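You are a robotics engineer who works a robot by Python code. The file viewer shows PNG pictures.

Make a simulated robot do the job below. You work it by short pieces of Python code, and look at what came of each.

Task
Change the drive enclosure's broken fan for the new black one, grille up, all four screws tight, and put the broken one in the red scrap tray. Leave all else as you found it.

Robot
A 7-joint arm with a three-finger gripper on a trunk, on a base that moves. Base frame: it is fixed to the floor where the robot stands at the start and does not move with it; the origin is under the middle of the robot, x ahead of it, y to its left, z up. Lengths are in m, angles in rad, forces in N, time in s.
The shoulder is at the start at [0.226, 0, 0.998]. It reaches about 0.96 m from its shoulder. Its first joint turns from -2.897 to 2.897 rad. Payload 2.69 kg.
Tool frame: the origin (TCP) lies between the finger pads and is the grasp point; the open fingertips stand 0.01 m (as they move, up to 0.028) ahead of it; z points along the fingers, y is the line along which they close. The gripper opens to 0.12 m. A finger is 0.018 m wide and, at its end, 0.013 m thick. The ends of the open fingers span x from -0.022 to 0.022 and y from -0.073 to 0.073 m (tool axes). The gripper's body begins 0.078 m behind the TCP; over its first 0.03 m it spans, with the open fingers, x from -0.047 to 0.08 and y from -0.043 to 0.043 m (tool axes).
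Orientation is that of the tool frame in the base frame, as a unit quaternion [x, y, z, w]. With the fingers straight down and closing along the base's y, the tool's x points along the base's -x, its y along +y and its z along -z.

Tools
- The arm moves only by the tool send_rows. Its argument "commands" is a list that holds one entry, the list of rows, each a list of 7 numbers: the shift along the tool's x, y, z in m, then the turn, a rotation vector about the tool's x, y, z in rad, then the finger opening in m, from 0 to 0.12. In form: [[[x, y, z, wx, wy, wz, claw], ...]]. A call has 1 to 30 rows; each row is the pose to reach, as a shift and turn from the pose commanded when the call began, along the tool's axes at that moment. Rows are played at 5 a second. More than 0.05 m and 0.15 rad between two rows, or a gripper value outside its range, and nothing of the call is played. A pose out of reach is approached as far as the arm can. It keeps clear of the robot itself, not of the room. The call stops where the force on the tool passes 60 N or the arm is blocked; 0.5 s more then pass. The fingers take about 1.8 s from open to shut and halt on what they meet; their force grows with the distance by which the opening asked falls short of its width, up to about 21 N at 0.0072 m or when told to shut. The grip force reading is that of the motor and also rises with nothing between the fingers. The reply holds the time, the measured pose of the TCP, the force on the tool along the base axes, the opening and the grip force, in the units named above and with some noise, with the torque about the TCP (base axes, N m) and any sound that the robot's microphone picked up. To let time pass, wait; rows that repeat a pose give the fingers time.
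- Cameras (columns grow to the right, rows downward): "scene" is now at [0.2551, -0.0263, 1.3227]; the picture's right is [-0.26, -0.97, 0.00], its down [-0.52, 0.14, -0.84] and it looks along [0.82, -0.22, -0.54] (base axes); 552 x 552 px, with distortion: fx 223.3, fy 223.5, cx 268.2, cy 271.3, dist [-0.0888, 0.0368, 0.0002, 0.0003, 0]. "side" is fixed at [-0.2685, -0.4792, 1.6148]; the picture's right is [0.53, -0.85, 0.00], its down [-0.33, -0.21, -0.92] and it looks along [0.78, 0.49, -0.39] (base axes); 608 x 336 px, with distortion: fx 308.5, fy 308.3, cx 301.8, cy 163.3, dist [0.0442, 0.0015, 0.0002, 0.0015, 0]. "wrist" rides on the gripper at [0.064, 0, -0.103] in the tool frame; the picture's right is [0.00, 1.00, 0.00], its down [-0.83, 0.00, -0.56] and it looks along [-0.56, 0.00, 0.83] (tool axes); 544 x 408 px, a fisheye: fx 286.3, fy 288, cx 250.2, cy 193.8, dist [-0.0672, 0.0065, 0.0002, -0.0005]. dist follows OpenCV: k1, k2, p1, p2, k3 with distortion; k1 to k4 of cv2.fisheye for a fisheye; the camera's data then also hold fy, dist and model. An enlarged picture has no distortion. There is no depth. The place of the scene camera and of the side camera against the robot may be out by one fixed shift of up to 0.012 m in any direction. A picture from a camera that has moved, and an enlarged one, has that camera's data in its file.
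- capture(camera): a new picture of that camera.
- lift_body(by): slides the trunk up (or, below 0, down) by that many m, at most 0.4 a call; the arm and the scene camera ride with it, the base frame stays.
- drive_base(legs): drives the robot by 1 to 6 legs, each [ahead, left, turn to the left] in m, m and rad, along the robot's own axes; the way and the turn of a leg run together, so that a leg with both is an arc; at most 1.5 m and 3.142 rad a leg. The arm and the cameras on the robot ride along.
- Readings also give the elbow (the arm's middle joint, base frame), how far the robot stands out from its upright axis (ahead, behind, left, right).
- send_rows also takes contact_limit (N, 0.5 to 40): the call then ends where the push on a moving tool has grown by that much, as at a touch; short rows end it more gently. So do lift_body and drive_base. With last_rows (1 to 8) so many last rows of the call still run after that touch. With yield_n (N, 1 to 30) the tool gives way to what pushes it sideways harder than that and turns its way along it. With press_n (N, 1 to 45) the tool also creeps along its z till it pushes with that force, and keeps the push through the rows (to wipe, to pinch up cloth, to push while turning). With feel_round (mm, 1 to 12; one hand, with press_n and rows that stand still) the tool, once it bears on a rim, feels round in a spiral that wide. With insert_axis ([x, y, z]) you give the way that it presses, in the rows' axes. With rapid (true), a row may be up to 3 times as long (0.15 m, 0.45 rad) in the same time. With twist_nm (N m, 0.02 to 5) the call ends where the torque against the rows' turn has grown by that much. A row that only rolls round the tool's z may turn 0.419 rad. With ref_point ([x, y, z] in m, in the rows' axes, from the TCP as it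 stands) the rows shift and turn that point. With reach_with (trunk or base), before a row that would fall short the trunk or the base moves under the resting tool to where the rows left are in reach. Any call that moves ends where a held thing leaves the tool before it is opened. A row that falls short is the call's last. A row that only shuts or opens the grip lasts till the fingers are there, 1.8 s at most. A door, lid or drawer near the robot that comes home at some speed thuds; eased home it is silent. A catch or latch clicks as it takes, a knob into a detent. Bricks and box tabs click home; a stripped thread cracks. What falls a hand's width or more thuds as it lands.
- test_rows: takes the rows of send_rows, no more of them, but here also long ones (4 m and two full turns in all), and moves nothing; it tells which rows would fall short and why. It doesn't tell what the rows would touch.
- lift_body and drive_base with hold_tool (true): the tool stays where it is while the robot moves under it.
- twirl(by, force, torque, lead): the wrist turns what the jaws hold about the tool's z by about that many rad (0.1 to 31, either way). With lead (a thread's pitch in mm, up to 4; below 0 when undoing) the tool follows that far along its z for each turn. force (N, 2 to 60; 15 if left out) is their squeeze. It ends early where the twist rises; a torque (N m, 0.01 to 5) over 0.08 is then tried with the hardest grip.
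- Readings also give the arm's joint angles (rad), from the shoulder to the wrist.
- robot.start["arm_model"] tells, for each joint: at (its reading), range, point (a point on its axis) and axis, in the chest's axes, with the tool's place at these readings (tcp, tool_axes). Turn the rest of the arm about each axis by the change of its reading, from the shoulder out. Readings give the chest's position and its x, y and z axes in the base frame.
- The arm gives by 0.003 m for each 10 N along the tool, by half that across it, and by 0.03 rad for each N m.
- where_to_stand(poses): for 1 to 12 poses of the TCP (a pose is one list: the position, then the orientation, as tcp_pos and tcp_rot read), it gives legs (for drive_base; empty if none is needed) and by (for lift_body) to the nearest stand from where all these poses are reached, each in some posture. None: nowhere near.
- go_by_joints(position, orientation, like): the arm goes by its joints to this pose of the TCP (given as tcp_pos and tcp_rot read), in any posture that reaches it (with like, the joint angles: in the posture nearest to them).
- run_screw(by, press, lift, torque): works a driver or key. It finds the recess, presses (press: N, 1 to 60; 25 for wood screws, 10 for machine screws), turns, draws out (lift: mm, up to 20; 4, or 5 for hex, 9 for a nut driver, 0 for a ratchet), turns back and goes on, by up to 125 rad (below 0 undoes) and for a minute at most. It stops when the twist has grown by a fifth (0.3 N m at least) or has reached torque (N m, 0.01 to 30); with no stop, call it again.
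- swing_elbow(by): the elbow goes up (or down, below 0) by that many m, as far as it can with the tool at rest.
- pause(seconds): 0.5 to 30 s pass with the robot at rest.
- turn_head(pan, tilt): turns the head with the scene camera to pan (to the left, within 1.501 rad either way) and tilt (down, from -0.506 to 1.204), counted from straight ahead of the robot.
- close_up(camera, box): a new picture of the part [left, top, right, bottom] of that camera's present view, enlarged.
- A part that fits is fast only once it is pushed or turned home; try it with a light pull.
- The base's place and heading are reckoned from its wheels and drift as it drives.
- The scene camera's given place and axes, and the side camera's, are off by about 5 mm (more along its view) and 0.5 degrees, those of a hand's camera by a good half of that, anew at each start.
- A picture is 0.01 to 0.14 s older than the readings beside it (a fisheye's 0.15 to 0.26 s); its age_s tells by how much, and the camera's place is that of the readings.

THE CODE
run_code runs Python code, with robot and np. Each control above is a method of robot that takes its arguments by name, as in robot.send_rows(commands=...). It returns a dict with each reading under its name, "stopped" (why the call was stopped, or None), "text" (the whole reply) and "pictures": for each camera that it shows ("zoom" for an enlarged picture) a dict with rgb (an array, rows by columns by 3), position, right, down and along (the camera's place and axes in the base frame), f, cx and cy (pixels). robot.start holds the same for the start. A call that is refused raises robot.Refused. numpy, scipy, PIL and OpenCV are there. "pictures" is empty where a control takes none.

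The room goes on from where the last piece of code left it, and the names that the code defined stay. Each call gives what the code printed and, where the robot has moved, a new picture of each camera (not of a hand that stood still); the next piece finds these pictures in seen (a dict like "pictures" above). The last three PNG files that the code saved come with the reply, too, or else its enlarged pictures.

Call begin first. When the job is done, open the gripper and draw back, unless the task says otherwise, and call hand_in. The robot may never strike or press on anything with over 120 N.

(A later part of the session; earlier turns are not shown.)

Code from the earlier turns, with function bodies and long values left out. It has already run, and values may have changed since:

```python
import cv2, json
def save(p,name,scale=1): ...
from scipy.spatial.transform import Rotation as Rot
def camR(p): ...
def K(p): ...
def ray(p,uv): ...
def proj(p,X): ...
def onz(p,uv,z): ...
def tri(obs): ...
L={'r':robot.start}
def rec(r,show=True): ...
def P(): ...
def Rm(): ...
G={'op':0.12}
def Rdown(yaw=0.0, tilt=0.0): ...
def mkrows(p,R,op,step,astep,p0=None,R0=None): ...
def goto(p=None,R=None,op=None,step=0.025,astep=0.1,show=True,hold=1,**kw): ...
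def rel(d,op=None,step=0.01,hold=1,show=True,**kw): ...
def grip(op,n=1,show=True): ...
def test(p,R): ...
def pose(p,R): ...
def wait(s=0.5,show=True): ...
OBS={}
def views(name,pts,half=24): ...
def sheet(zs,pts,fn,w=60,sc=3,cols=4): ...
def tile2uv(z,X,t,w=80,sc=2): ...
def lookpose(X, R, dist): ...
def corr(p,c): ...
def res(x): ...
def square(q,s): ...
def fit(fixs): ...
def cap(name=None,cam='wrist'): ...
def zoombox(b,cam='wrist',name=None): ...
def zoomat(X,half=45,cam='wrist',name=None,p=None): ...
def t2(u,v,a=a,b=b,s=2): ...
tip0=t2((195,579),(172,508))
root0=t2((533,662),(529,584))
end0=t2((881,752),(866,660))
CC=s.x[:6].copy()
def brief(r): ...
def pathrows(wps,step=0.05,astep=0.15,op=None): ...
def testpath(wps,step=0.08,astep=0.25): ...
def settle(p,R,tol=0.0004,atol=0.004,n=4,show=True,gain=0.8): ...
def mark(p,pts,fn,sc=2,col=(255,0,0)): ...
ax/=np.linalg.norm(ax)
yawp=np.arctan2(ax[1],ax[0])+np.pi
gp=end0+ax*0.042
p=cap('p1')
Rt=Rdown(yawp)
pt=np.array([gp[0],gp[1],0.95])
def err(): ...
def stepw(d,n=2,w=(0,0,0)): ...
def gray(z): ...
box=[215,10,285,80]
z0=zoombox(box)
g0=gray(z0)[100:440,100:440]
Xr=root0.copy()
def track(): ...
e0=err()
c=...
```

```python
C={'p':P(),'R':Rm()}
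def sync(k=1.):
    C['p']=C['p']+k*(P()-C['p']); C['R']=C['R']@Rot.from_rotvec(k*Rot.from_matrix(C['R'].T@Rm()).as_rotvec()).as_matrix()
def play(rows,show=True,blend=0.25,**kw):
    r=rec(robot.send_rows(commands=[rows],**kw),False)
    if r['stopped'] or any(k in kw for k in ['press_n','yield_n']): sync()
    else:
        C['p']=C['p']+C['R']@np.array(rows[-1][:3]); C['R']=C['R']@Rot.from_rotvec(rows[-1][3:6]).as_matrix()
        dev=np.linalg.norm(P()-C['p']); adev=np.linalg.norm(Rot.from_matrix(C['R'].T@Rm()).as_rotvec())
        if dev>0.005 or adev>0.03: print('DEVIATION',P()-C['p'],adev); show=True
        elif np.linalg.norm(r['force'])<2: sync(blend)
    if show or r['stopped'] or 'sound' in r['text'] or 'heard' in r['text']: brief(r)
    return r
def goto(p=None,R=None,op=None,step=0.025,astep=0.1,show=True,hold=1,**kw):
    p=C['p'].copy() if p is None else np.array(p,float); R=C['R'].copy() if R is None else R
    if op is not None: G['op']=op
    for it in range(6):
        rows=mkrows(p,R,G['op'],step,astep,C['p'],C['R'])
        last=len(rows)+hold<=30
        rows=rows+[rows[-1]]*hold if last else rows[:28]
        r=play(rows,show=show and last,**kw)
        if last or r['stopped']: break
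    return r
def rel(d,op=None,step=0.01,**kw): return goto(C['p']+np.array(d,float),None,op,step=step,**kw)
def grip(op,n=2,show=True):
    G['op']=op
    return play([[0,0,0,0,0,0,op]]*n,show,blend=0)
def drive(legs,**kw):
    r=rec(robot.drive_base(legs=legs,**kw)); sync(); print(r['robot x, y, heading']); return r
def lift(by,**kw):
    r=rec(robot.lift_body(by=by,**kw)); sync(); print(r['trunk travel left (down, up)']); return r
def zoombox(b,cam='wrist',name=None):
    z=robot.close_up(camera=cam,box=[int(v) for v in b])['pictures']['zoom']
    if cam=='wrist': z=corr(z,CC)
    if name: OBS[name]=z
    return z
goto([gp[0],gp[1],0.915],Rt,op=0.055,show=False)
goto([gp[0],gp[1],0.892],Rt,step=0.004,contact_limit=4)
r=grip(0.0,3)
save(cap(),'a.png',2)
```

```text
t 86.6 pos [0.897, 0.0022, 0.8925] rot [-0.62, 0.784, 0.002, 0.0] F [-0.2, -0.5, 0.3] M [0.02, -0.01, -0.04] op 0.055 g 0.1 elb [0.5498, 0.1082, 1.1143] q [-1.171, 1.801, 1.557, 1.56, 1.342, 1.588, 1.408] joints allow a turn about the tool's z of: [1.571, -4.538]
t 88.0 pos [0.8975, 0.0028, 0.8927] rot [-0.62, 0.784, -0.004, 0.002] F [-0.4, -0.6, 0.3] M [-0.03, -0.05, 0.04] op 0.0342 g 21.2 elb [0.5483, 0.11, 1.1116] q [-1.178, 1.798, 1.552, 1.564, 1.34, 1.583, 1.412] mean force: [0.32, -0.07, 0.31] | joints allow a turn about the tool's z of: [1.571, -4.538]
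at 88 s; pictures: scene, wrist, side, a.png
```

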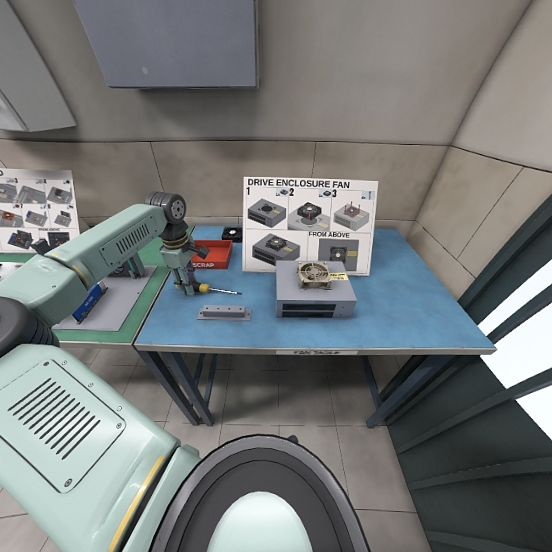

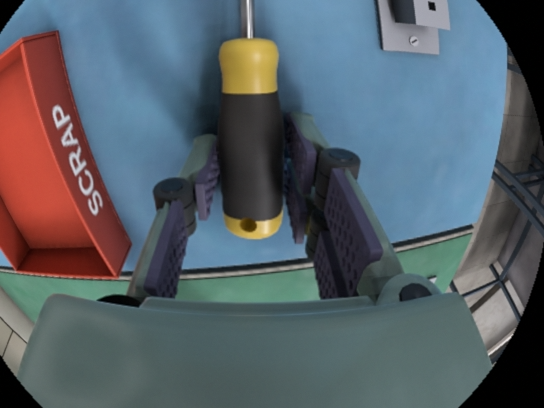

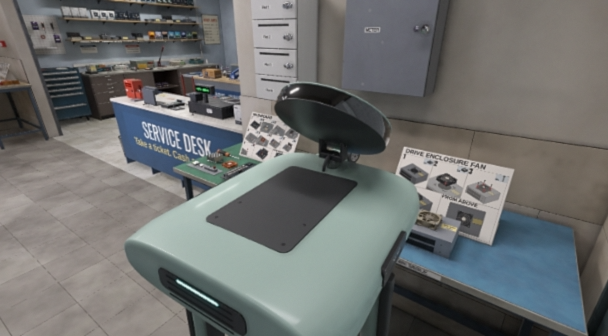

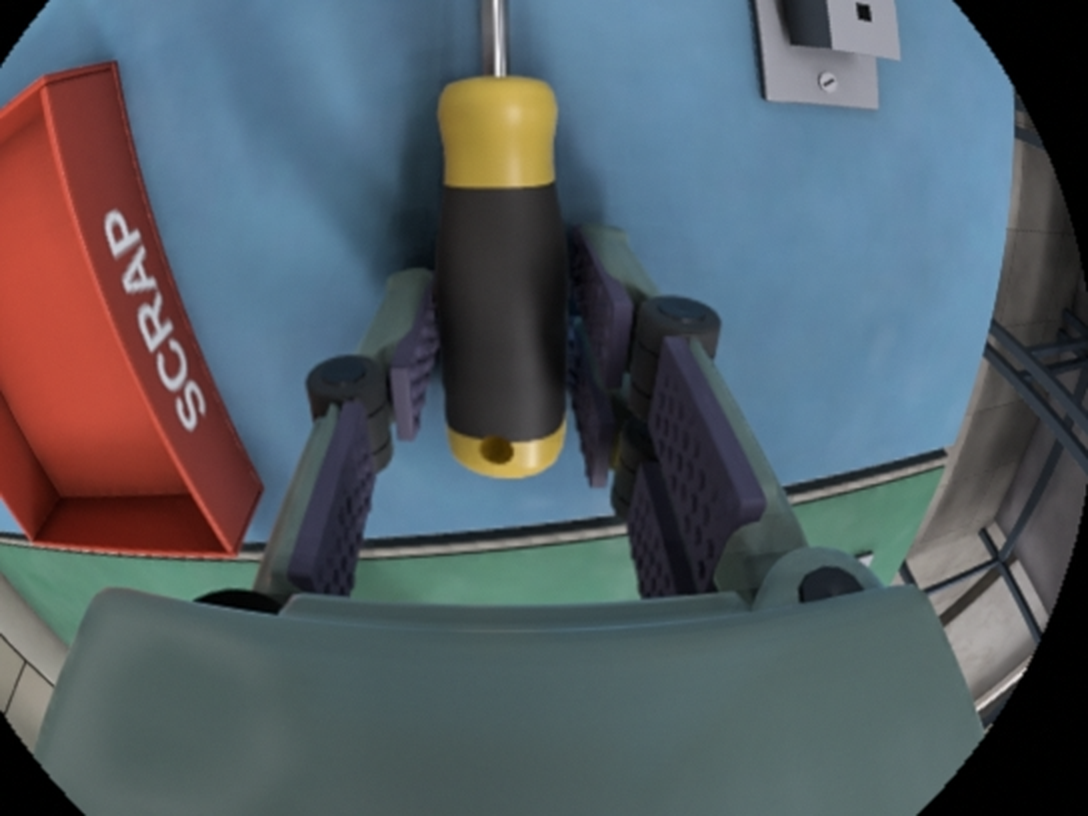

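```python
PICK0=(C['p'].copy(),C['R'].copy())
def ft(n=20):
    F=[];M=[]
    for i in range(n):
        r=wait(0.5,False); F.append(r.get('mean force',r['force'])); M.append(r['moment'])
    return np.mean(F,0),np.mean(M,0),np.std(M,0)/np.sqrt(n)
rel([0,0,0.07])
F,M,e=ft(30); print(F,M,e, 'tool M',Rm().T@M)
```

```text
t 90.0 pos [0.8972, 0.002, 0.9607] rot [-0.62, 0.785, -0.004, 0.001] F [-0.3, -0.3, -0.6] M [0.0, -0.01, 0.01] op 0.0342 g 20.4 elb [0.5506, 0.1003, 1.1422] q [-1.164, 1.881, 1.475, 1.494, 1.265, 1.679, 1.438] joints allow a turn about the tool's z of: [1.571, -4.538]
[-0.0277  0.0183 -0.8277] [ 0.0447 -0.004  -0.0023] [0.0032 0.0042 0.003 ] tool M [-0.0064 -0.0444  0.0026]
at 105 s; pictures: scene, wrist, side
```

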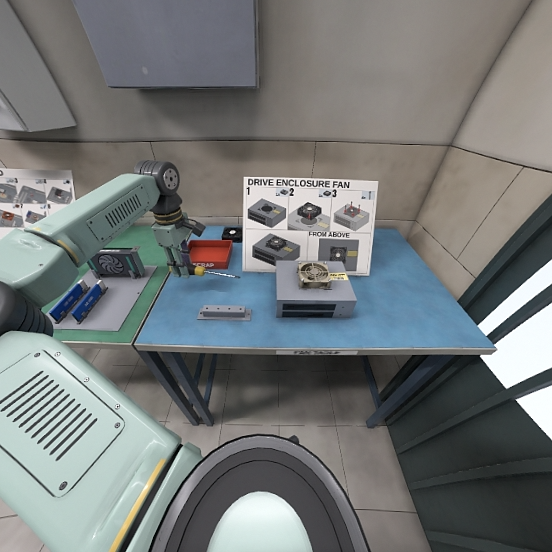

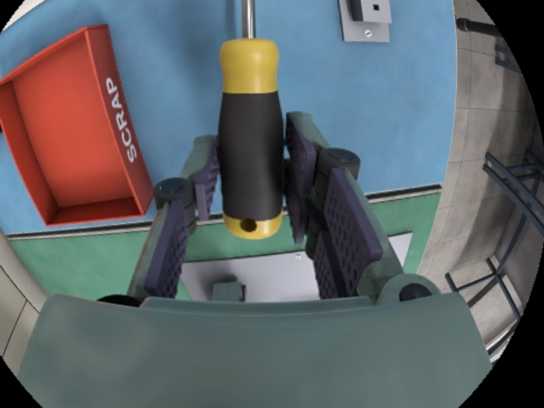

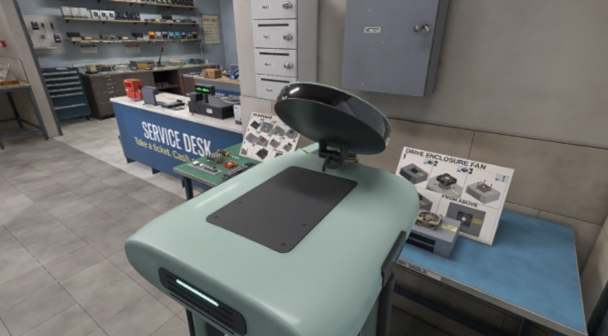

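```python
th=-0.075
Re=Rdown(np.pi+th)
goto([0.80,0.035,0.96],Rdown(2.2),show=False)
goto([0.694,0.035,0.96],Re,show=False)
goto([0.694,0.035,0.905],Re,step=0.01); wait(0.5,False)
p=cap('e2'); save(p,'a.png',2)
```

```text
t 111.9 pos [0.6937, 0.0334, 0.9045] rot [0.999, -0.039, 0.001, 0.002] F [-0.4, -0.2, -0.5] M [0.01, 0.07, -0.02] op 0.0342 g 21.1 elb [0.3494, 0.1429, 1.1397] q [-1.768, 1.855, 1.415, 2.149, 1.246, 1.539, -0.323] joints allow a turn about the tool's z of: [3.316, -0.873]
at 112 s; pictures: scene, wrist, side, a.png
```

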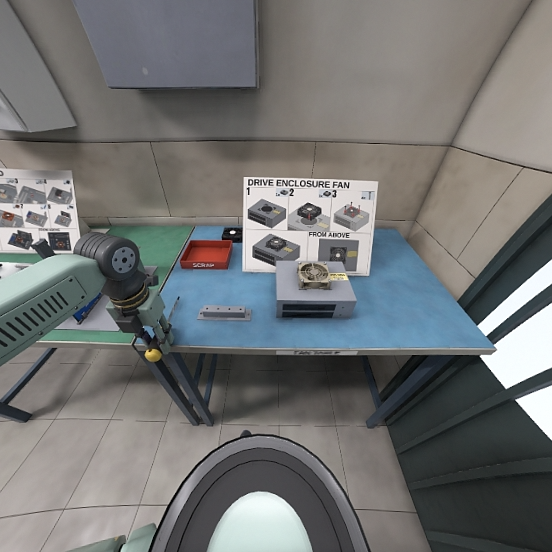

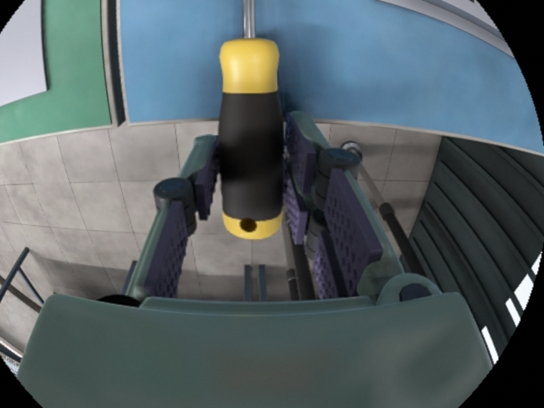

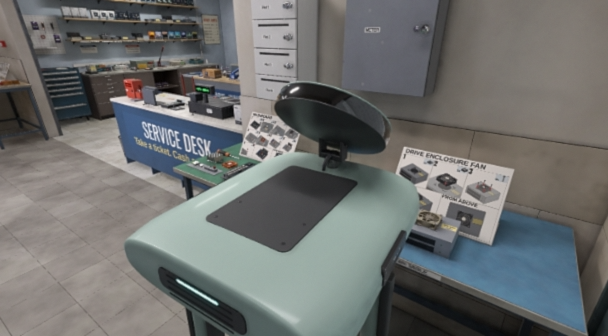

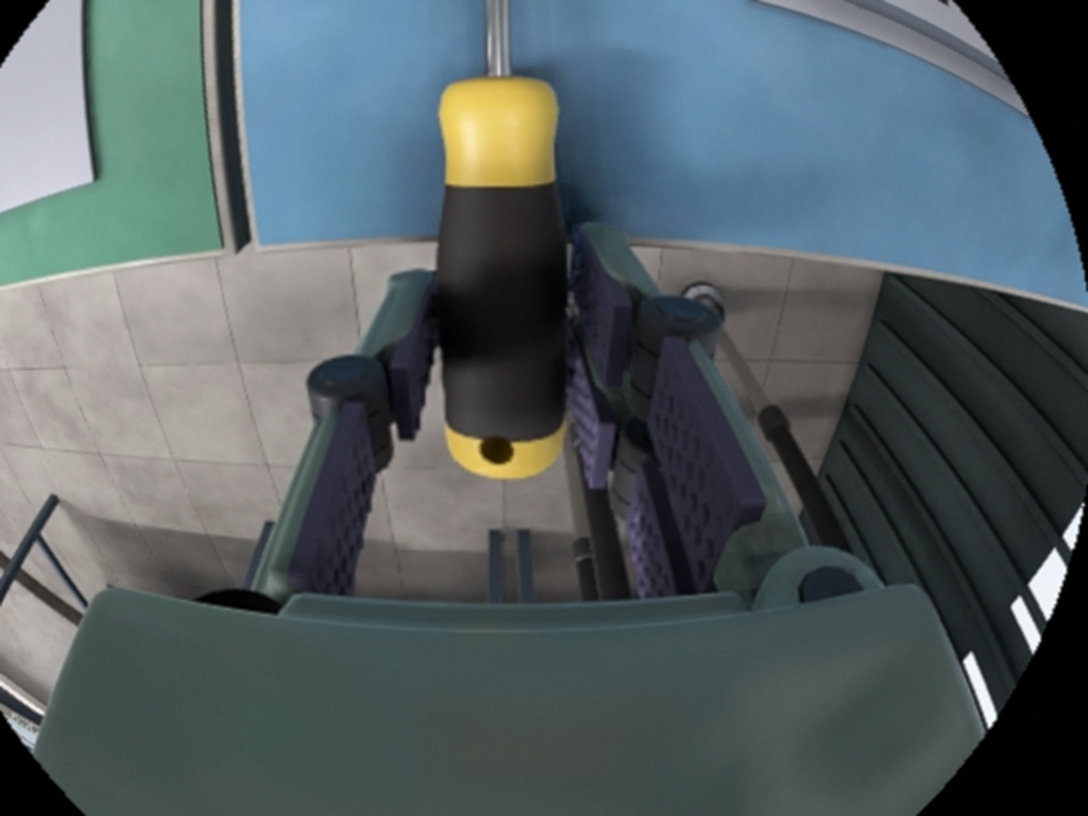

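```python
print(onz(p,[(262/2,250/2),(400/2,243/2),(700/2,252/2),(1000/2,298/2)],0.86), 'blue', onz(p,[(400/2,237/2),(700/2,244/2)],0.86))
r=goto([0.695,0.035,0.888],Re,step=0.001,contact_limit=2)
F,M,e=ft(4); print(F,M)
```

```text
[[ 0.712   0.1063  0.86  ]
 [ 0.7082  0.0628  0.86  ]
 [ 0.7003 -0.0257  0.86  ]
 [ 0.6859 -0.1822  0.86  ]] blue [[ 0.71    0.0625  0.86  ]
 [ 0.7029 -0.0255  0.86  ]]
t 115.5 pos [0.6944, 0.0358, 0.8931] rot [0.999, -0.038, 0.001, 0.002] F [-0.1, 0.2, 0.1] M [0.0, 0.0, -0.01] op 0.0342 g 21.6 elb [0.3509, 0.146, 1.1317] q [-1.768, 1.843, 1.438, 2.155, 1.269, 1.525, -0.325] joints allow a turn about the tool's z of: [3.316, -0.873] | stopped in row 13: the force on the tool changed by as much as was asked; the commanded pose now lies on the row's line, as far along as the tool got
[-0.0175 -0.01   -0.15  ] [-0.0225  0.005   0.015 ]
at 118 s; pictures: scene, wrist, side
```

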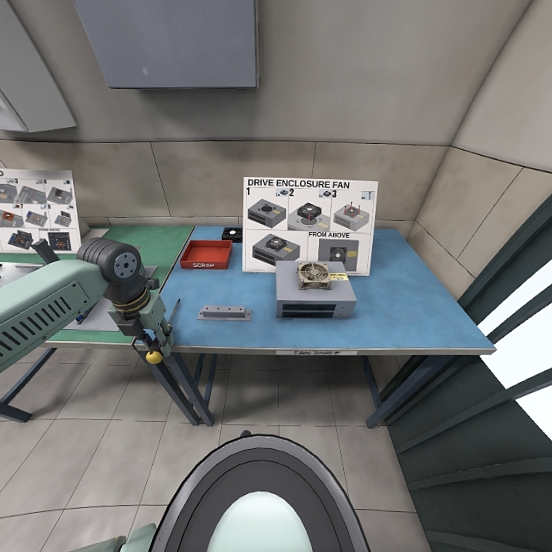

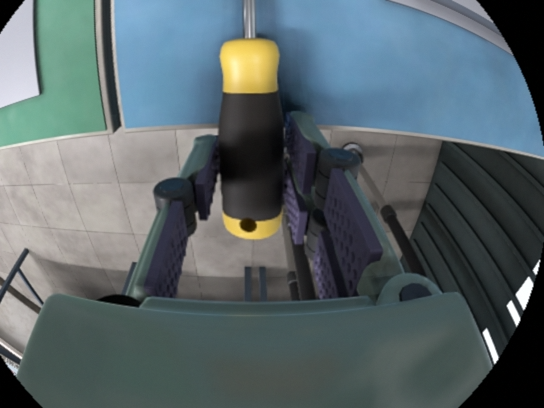

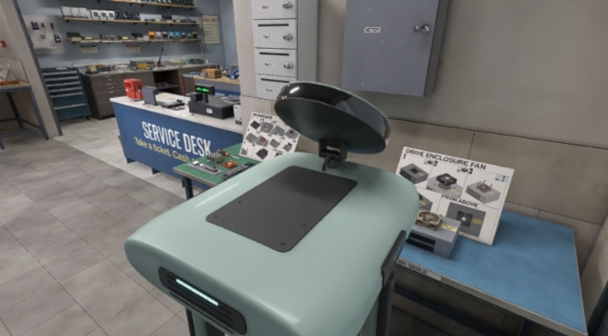

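```python
PLACE_E=(C['p'].copy(),C['R'].copy())
play([[0,0,0,0,0,0,o] for o in [0.031,0.035,0.039,0.039]],blend=0); G['op']=0.039
wait(1.5); save(cap(),'a.png')
```

```text
t 118.9 pos [0.6945, 0.0358, 0.8931] rot [0.999, -0.038, 0.001, 0.002] F [0.7, -0.6, 1.5] M [0.02, 0.02, -0.02] op 0.0391 g 0.0 elb [0.3509, 0.146, 1.1317] q [-1.768, 1.843, 1.438, 2.155, 1.269, 1.525, -0.325] mean force: [0.18, 0.03, 0.22] | joints allow a turn about the tool's z of: [3.316, -0.873]
t 120.4 pos [0.6945, 0.0358, 0.8931] rot [0.999, -0.038, 0.001, 0.002] F [0.1, -0.6, -0.1] M [0.01, 0.01, 0.03] op 0.0391 g 0.1 elb [0.3509, 0.146, 1.1317] q [-1.768, 1.843, 1.438, 2.155, 1.269, 1.525, -0.325] mean force: [0.11, -0.08, -0.09]
at 120 s; pictures: scene, wrist, side, a.png
```

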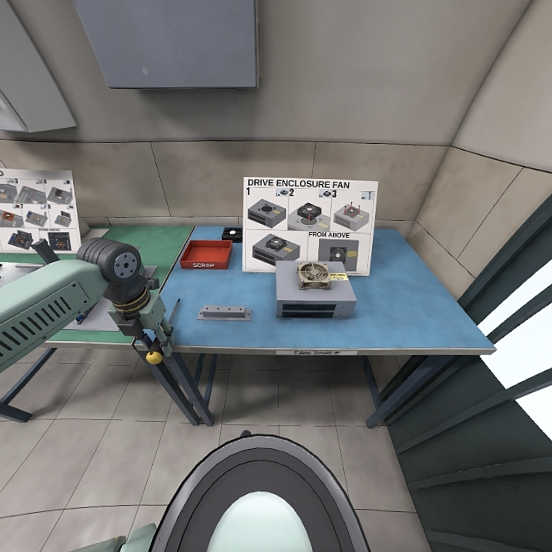

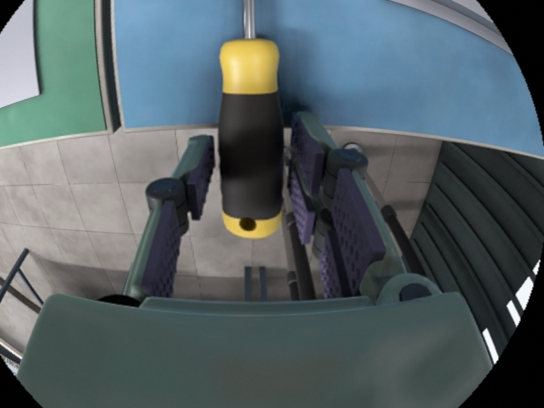

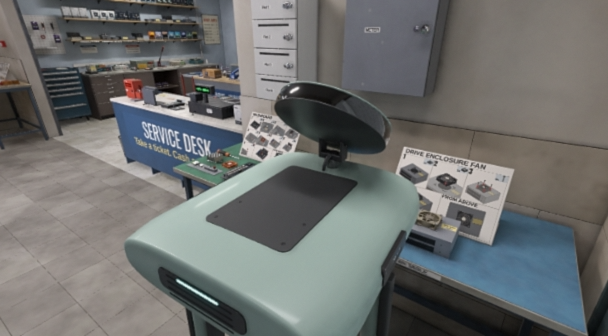

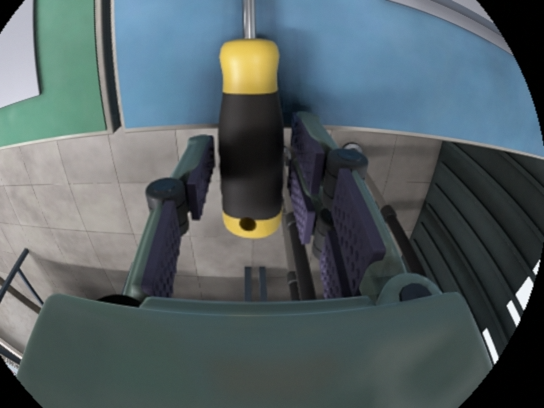

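```python
grip(0.065,show=False)
rel([0,0,0.11],step=0.015)
drive([[-0.2,0,0]],hold_tool=True)
Rh=Rdown(np.pi+th,np.pi/2+-0.055); print(Rh)
y=0.04
testpath([([0.70,y,1.0],Rh),([0.58,y,0.95],Rh),([0.58,y,0.885],Rh),([0.67,y,0.878],Rh)])
```

```text
t 123.5 pos [0.6945, 0.0351, 1.0049] rot [0.999, -0.038, 0.002, 0.002] F [-0.9, -0.2, 0.0] M [0.0, -0.01, -0.01] op 0.0653 g 0.0 elb [0.3509, 0.1314, 1.1725] q [-1.763, 1.941, 1.211, 2.021, 1.075, 1.705, -0.286] joints allow a turn about the tool's z of: [3.316, 0.0]
t 128.2 pos [0.6893, 0.0349, 1.0041] rot [0.999, -0.039, 0.001, 0.002] F [0.2, 0.6, 0.3] M [0.0, 0.01, 0.03] op 0.0653 g 0.1 elb [0.3361, 0.094, 1.1717] q [-1.173, 1.957, 1.478, 1.379, 1.203, 1.726, -0.178] 
[-0.0534, -0.1976, -0.009]
[[ 0.0548 -0.0749  0.9957]
 [-0.0041 -0.9972 -0.0748]
 [ 0.9985  0.     -0.055 ]]
[7, 9, 10, 12] would fall short: row 9 (row 9: the arm would meet the robot's body; short by 0.032 m and 0.0 rad; another posture of the arm reaches the last pose; with reach_with the robot looks for a place from which the rows are in reach)
at 128 s; pictures: scene, wrist, side
```

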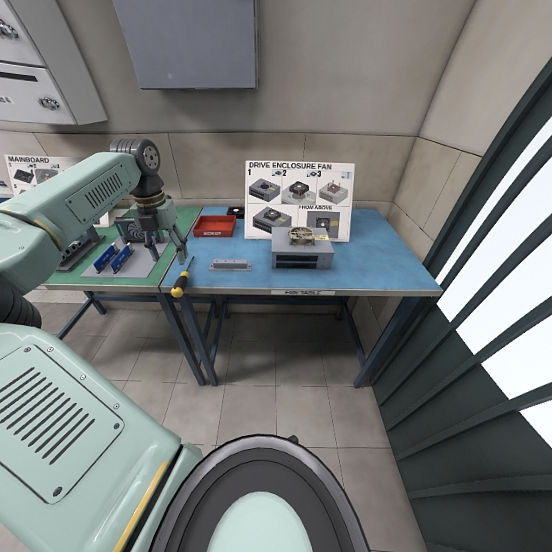

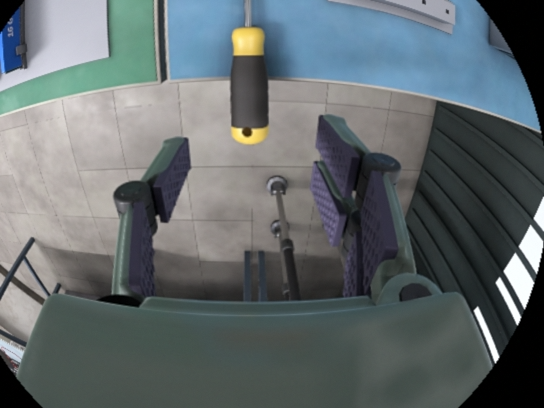

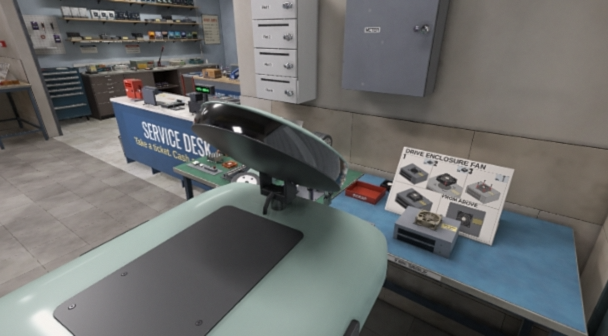

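```python
goto([0.70,0.04,0.99],Rdown(np.pi+th,0.6)); wait(0.5,False)
z=zoomat([0.75,0.03,0.875],125,name='g1'); save(z,'a.png',2)
testpath([([0.66,y,0.96],Rh),([0.61,y,0.93],Rh),([0.60,y,0.885],Rh),([0.68,y,0.878],Rh)],0.04,0.12)
```

```text
t 129.8 pos [0.7012, 0.0378, 0.9903] rot [0.955, -0.037, 0.295, 0.008] F [-0.4, -0.3, -0.4] M [0.0, -0.01, 0.06] op 0.0653 g 0.1 elb [0.2264, 0.1465, 1.1225] q [-1.525, 1.792, 1.337, 1.855, 1.48, 1.159, -0.332] joints allow a turn about the tool's z of: [3.316, -2.618]
[8, 10, 12, 15] every row is in reach
at 130 s; pictures: scene, wrist, side, a.png
```

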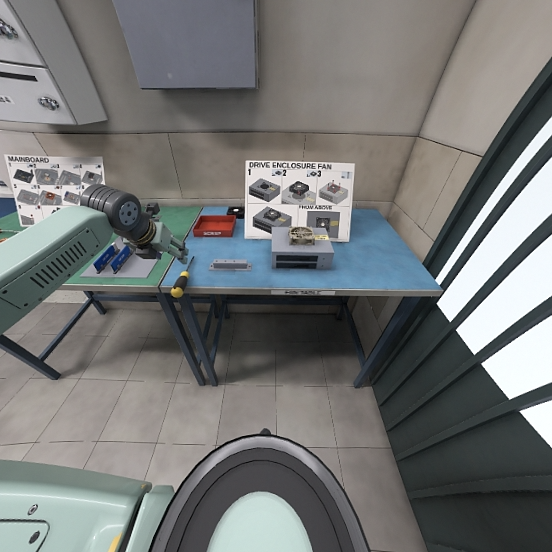

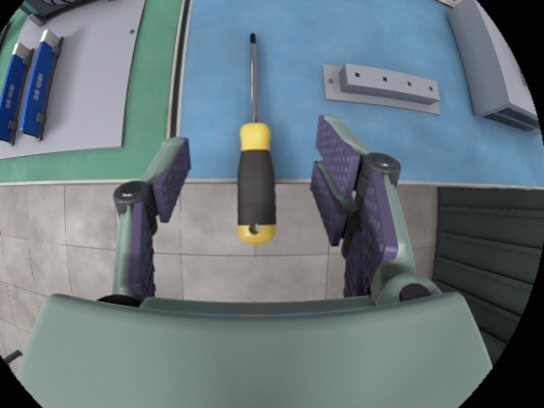

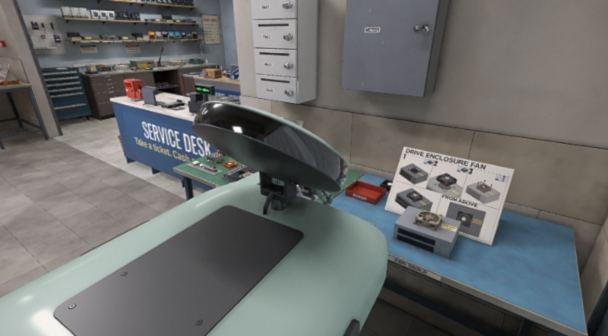

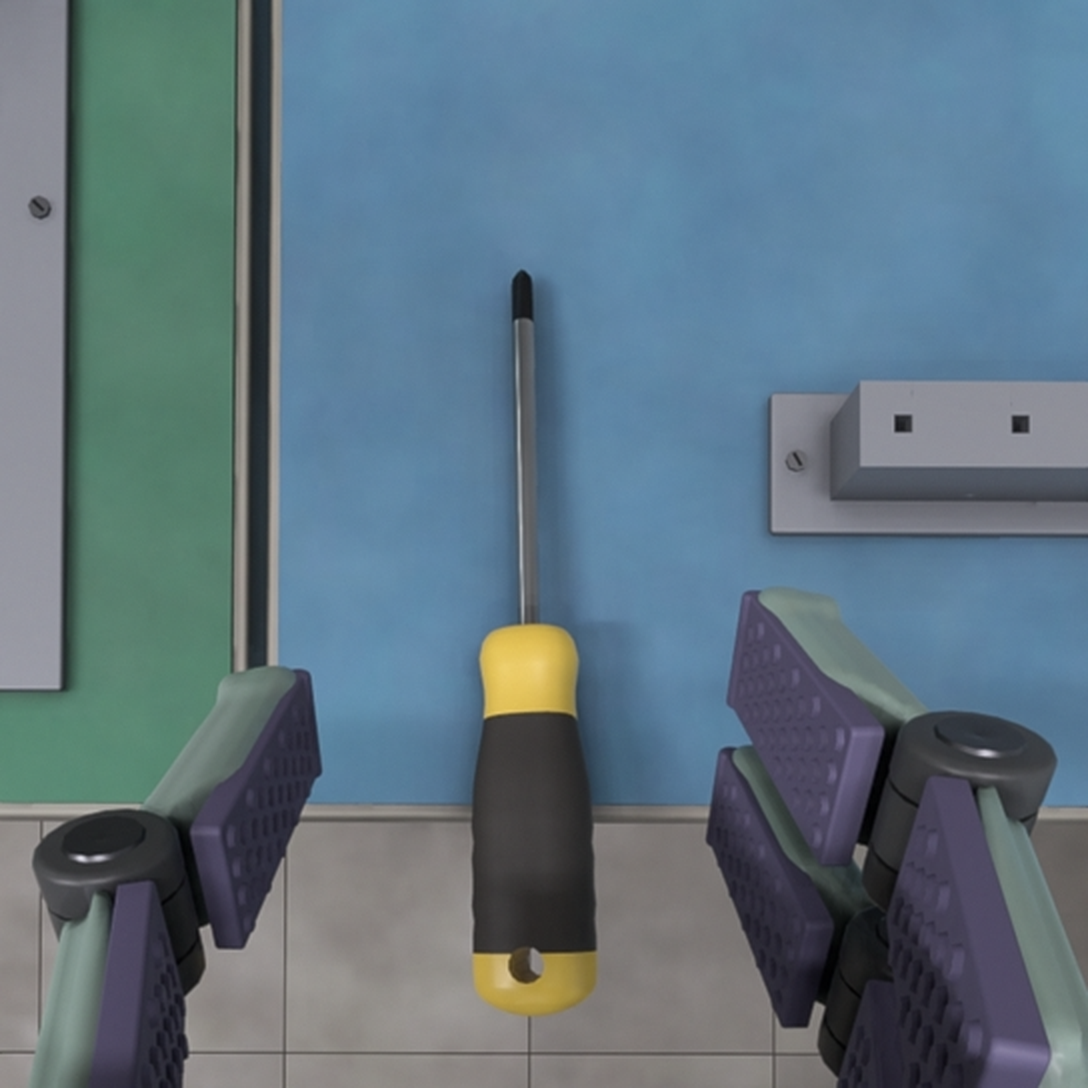

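```python
goto([0.66,0.03,0.96],Rh,show=False); goto([0.61,0.03,0.93],Rh,show=False); goto([0.60,0.03,0.885],Rh); wait(0.5,False)
z=zoomat([0.72,0.03,0.875],70,name='g2'); save(z,'a.png',2)
zs=zoomat([0.68,0.03,0.875],45,cam='scene',name='g3'); save(zs,'b.png',1.5)
g=OBS['g1']; h=lambda u:(np.array(u)+.5)/2-.5
print('tip',onz(g,h((522,270)),0.866),'end',onz(g,h((535,1015)),0.879),'edge',onz(g,h([(400,810),(660,813)]),0.86))
```

```text
t 135.9 pos [0.6013, 0.029, 0.8858] rot [0.725, -0.028, 0.688, 0.026] F [0.5, -0.3, -0.5] M [-0.03, -0.01, -0.03] op 0.0653 g 0.0 elb [0.1127, -0.1076, 0.6873] q [-2.475, 0.321, 1.698, 2.361, 1.988, 0.911, 0.534] joints allow a turn about the tool's z of: [0.0, -3.665]
tip [0.858  0.0252 0.866 ] end [0.6528 0.0366 0.879 ] edge [[ 0.7103  0.0704  0.86  ]
 [ 0.7041 -0.0031  0.86  ]]
at 136 s; pictures: scene, wrist, side, a.png, b.png
```

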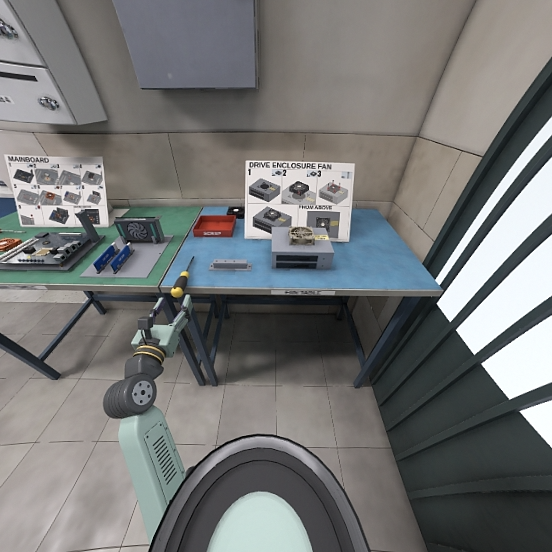

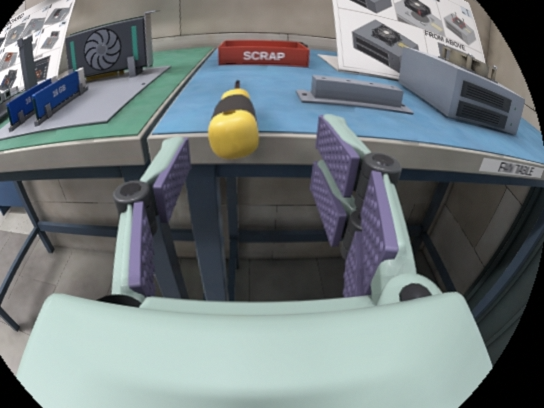

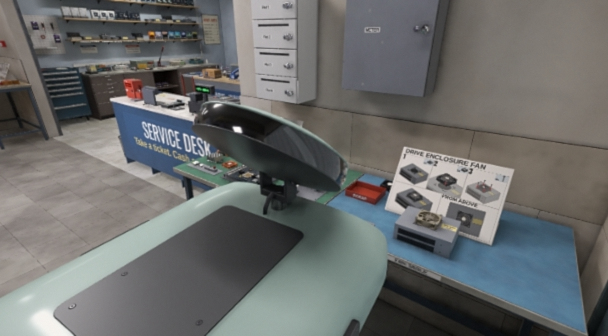

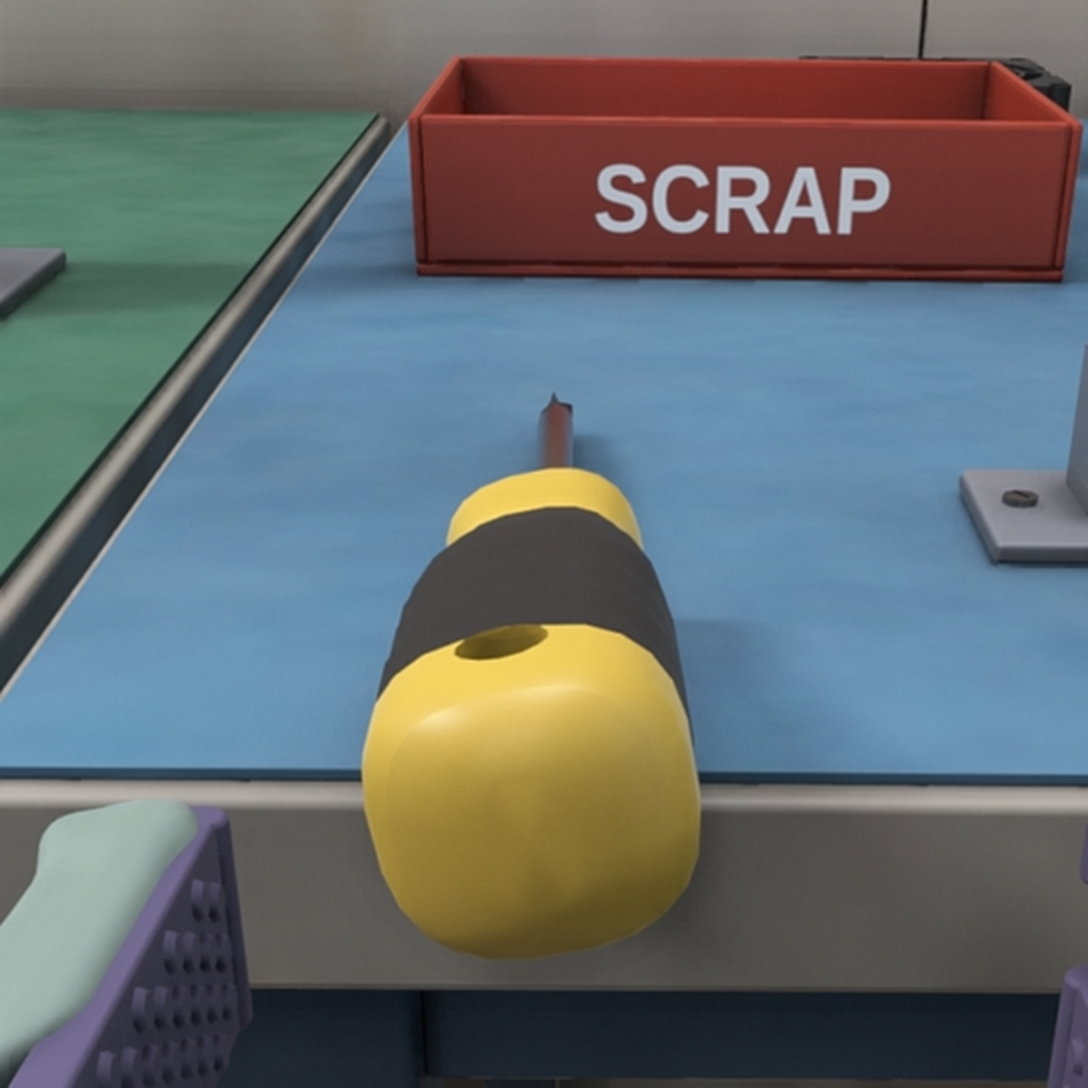

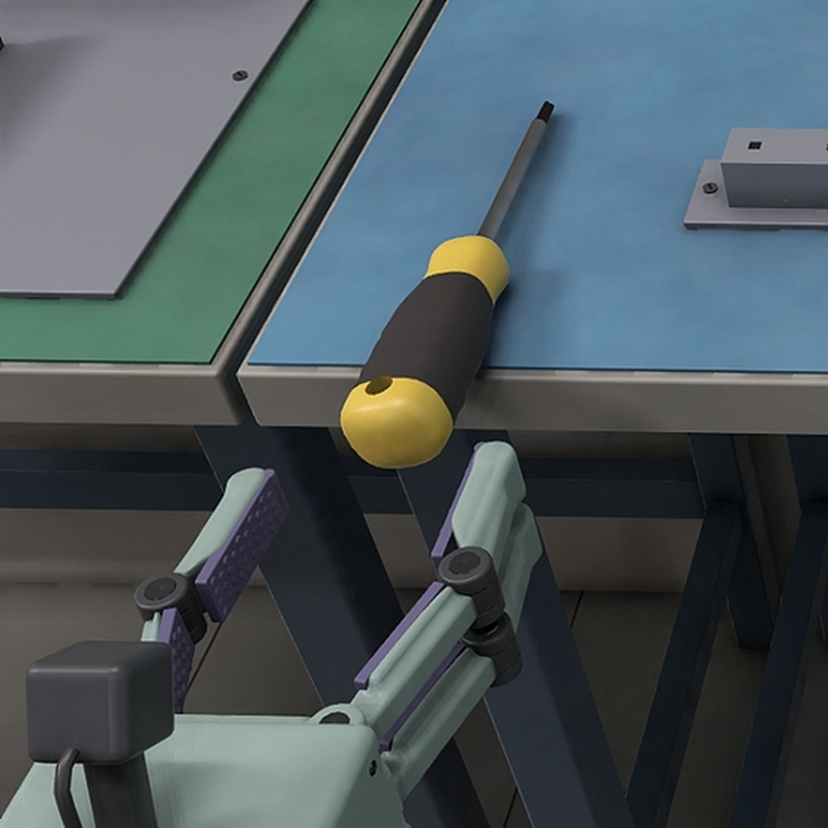

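```python
a,b=OBS['g1'],OBS['g2']
A=t2((535,985),(531,790),a,b); t2((527,964),(502,641),a,b); t2((522,270),(556,412),a,b)
t2((795,461),(1019,497),a,b); t2((772,533),(993,557),a,b)
t2((530,712),(552,507),a,b); t2((535,951),(545,624),a,b)
```

```text
[0.6607 0.036  0.88  ] [array([ 0.2, -0.1]), array([-0.6, -0.1])]
[0.6677 0.038  0.8921] [array([-0.2, -0. ]), array([ 0.4, -0.1])]
[0.8585 0.0256 0.8652] [array([-0.8,  0.1]), array([ 1.2, -0.2])]
[ 0.7992 -0.047   0.8658] [array([ 0.1, -0. ]), array([-0.1, -0.1])]
[ 0.7808 -0.0395  0.8623] [array([-1.1, -0. ]), array([ 1.9, -0.5])]
[0.7311 0.0318 0.8856] [array([ 1.3, -0.1]), array([-2.8,  0. ])]
[0.6708 0.0348 0.8925] [array([ 1.8, -0.1]), array([-4.8,  0.1])]
at 136 s; pictures: none, as the robot has not moved
```

```python
Rg=Rdown(np.pi-0.0535,np.pi/2-0.066)@Rot.from_euler('z',-0.2).as_matrix()
dz=Rg[:,2]; print(dz)
g0=A+dz*(0.671-A[0]); print(g0)
goto(g0-dz*0.06,Rg,op=0.055)
goto(g0,Rg,step=0.004,contact_limit=3); wait(0.5,False)
z=zoomat(g0+dz*0.03,90); save(z,'a.png',1.5)
zs=zoomat([0.68,0.03,0.875],40,cam='scene'); save(zs,'b.png',1.5)
```

```text
[ 0.9964 -0.0534 -0.066 ]
[0.671  0.0354 0.8793]
t 137.5 pos [0.612, 0.0376, 0.8825] rot [0.728, 0.055, 0.678, 0.086] F [0.2, 0.3, -0.2] M [0.0, -0.02, 0.03] op 0.0555 g 0.1 elb [0.1366, -0.1145, 0.6832] q [-2.4, 0.251, 1.609, 2.334, 2.037, 0.963, 0.347] joints allow a turn about the tool's z of: [0.349, -3.491]
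t 140.8 pos [0.671, 0.0346, 0.8795] rot [0.728, 0.053, 0.678, 0.085] F [0.1, -0.6, 0.1] M [-0.01, -0.01, -0.01] op 0.0555 g 0.2 elb [0.1582, -0.0678, 0.6952] q [-1.983, 0.344, 1.367, 2.217, 2.154, 0.822, 0.227] joints allow a turn about the tool's z of: [4.014, -3.316]
at 141 s; pictures: scene, wrist, side, a.png, b.png
```

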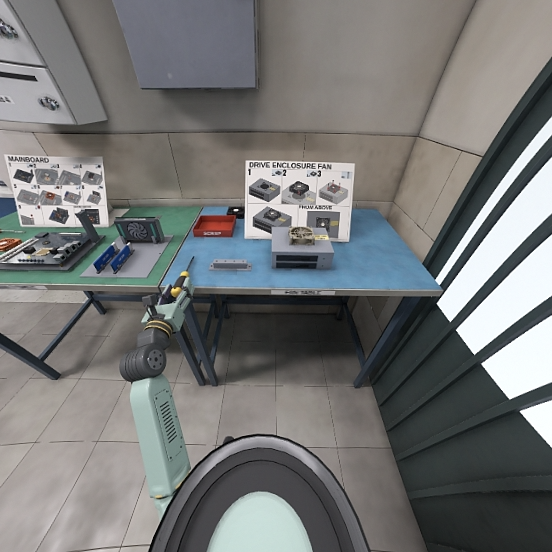

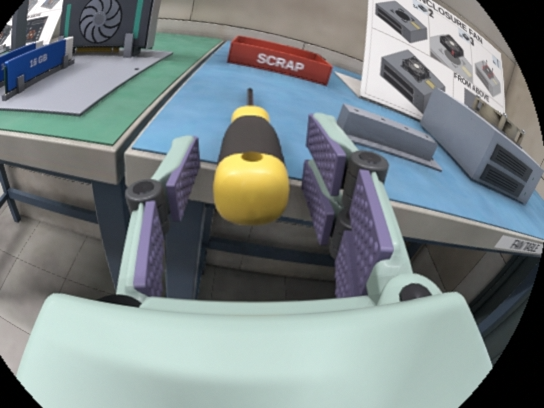

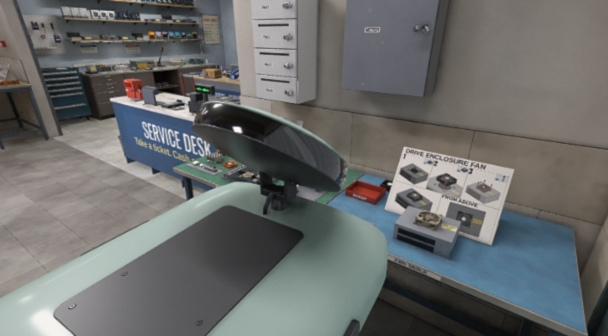

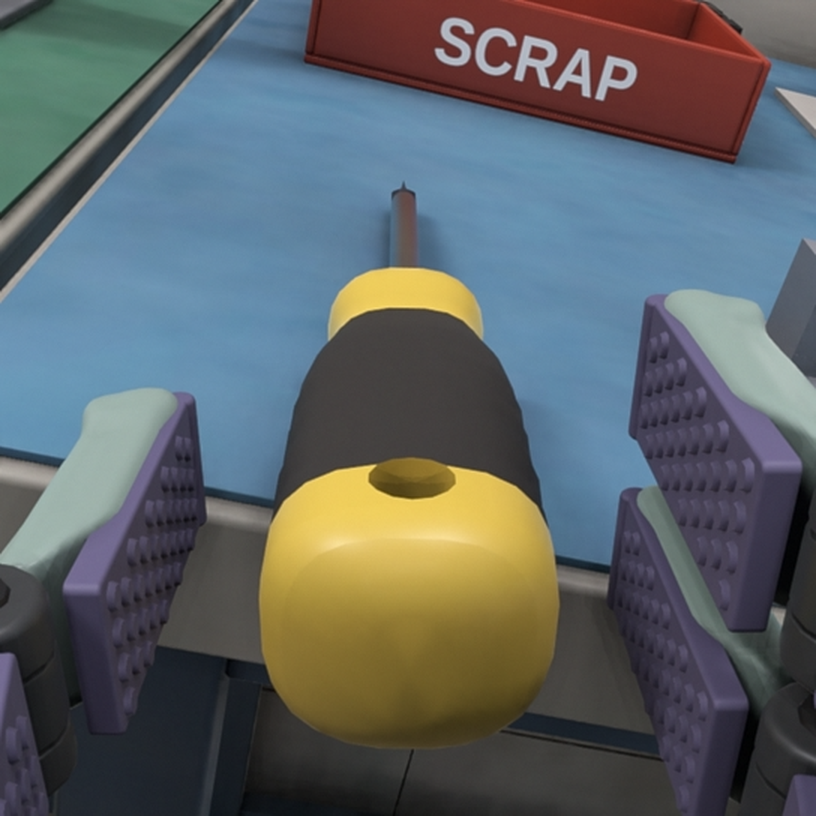

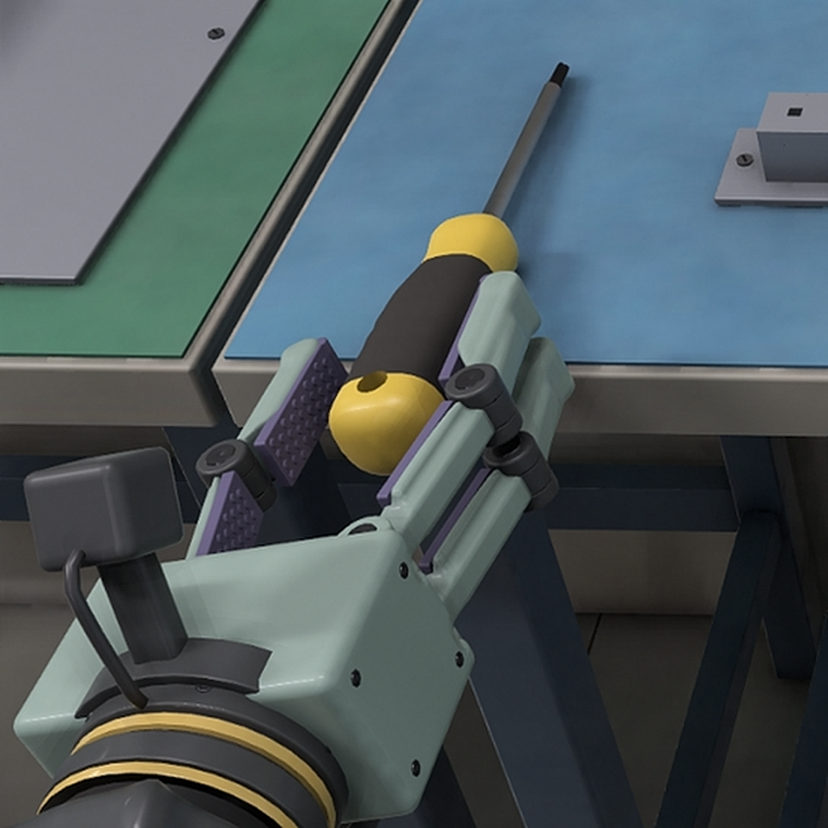

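```python
grip(0.043,show=False)
r=goto(g0+dz*0.012,Rg,step=0.001,contact_limit=2)
print(P()-g0)
if r['stopped']: goto(C['p']-dz*0.002,Rg,step=0.002)
grip(0.0,3); wait(0.5)
z=zoomat(g0+dz*0.03,90); save(z,'a.png',1.5)
```

```text
t 144.6 pos [0.6785, 0.0354, 0.8793] rot [0.727, 0.053, 0.679, 0.086] F [-1.3, 0.4, 0.3] M [-0.01, -0.01, -0.01] op 0.0432 g 0.1 elb [0.16, -0.0634, 0.6983] q [-1.941, 0.36, 1.346, 2.199, 2.166, 0.803, 0.209] joints allow a turn about the tool's z of: [4.014, -3.316] | stopped in row 10: the force on the tool changed by as much as was asked; the commanded pose now lies on the row's line, as far along as the tool got
[ 0.0075 -0.      0.    ]
t 145.3 pos [0.6762, 0.034, 0.8779] rot [0.727, 0.052, 0.679, 0.085] F [-0.5, 0.1, -0.2] M [-0.03, -0.02, 0.0] op 0.0432 g 0.0 elb [0.1585, -0.0652, 0.6944] q [-1.957, 0.351, 1.354, 2.206, 2.166, 0.81, 0.216] joints allow a turn about the tool's z of: [4.014, -3.316]
t 146.5 pos [0.6755, 0.035, 0.8774] rot [0.73, 0.053, 0.676, 0.086] F [0.7, 0.8, -0.2] M [-0.01, -0.02, 0.01] op 0.032 g 20.3 elb [0.1593, -0.0628, 0.6956] q [-1.951, 0.353, 1.351, 2.208, 2.171, 0.817, 0.208] mean force: [0.13, -0.06, 0.07] | joints allow a turn about the tool's z of: [4.014, -3.316]
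t 147.0 pos [0.6755, 0.035, 0.8774] rot [0.73, 0.053, 0.676, 0.086] F [0.1, 0.3, -0.4] M [0.0, -0.03, 0.0] op 0.032 g 20.9 elb [0.1593, -0.0628, 0.6956] q [-1.951, 0.353, 1.351, 2.208, 2.171, 0.817, 0.208] mean force: [0.51, 0.14, 0.18]
at 147 s; pictures: scene, wrist, side, a.png
```

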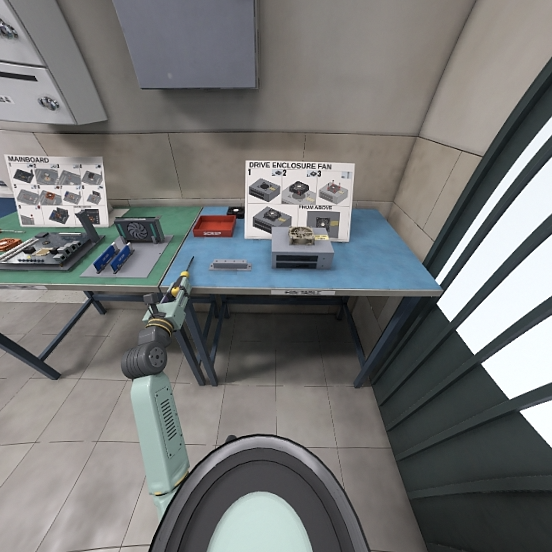

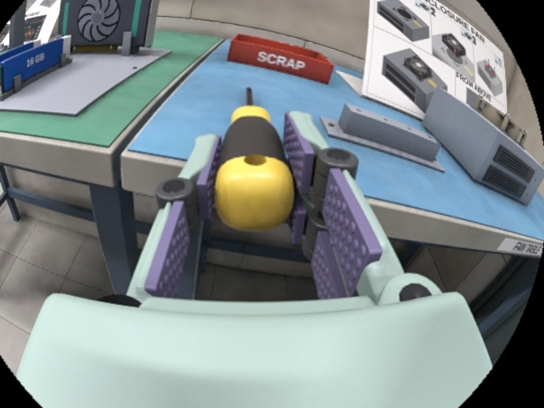

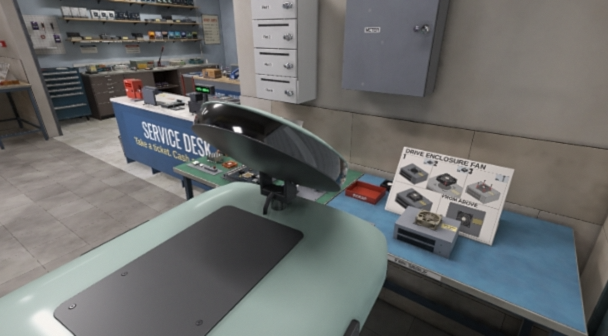

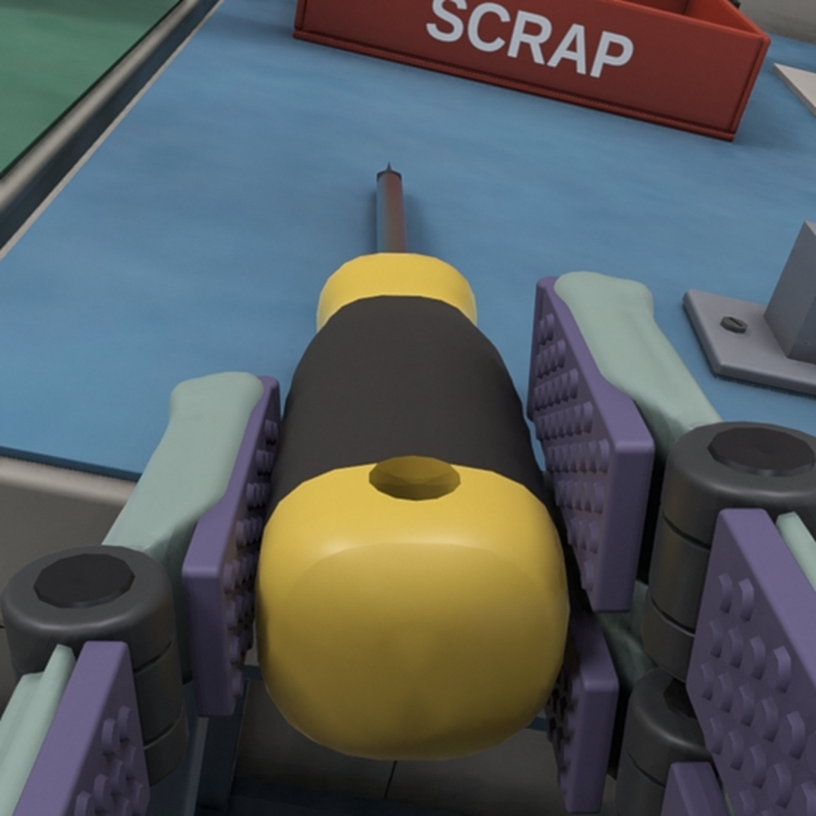

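```python
GRAB_E=(C['p'].copy(),C['R'].copy()); OBS['held0']=cap(); zb0=zoombox([200,70,300,170],name='held0z')
rel([0,0,0.03],step=0.005,show=False); rel([0,0,0.09],step=0.02)
zb1=zoombox([200,70,300,170],name='held1z'); save(np.hstack([zb0['rgb'],zb1['rgb']]),'a.png')
testpath([([0.66,0.0,1.12],Rdown(np.pi,1.2)),([0.60,-0.1,1.17],Rdown(np.pi,0.))],0.04,0.12)
```

```text
t 150.2 pos [0.6768, 0.0358, 1.0006] rot [0.729, 0.053, 0.677, 0.085] F [0.6, 0.0, -0.5] M [0.01, 0.08, 0.02] op 0.032 g 20.8 elb [0.1874, 0.0407, 0.7628] q [-1.658, 0.67, 1.044, 2.283, 2.234, 0.916, -0.223] joints allow a turn about the tool's z of: [4.363, -2.967]
[4, 14] every row is in reach
at 150 s; pictures: scene, wrist, side, a.png
```

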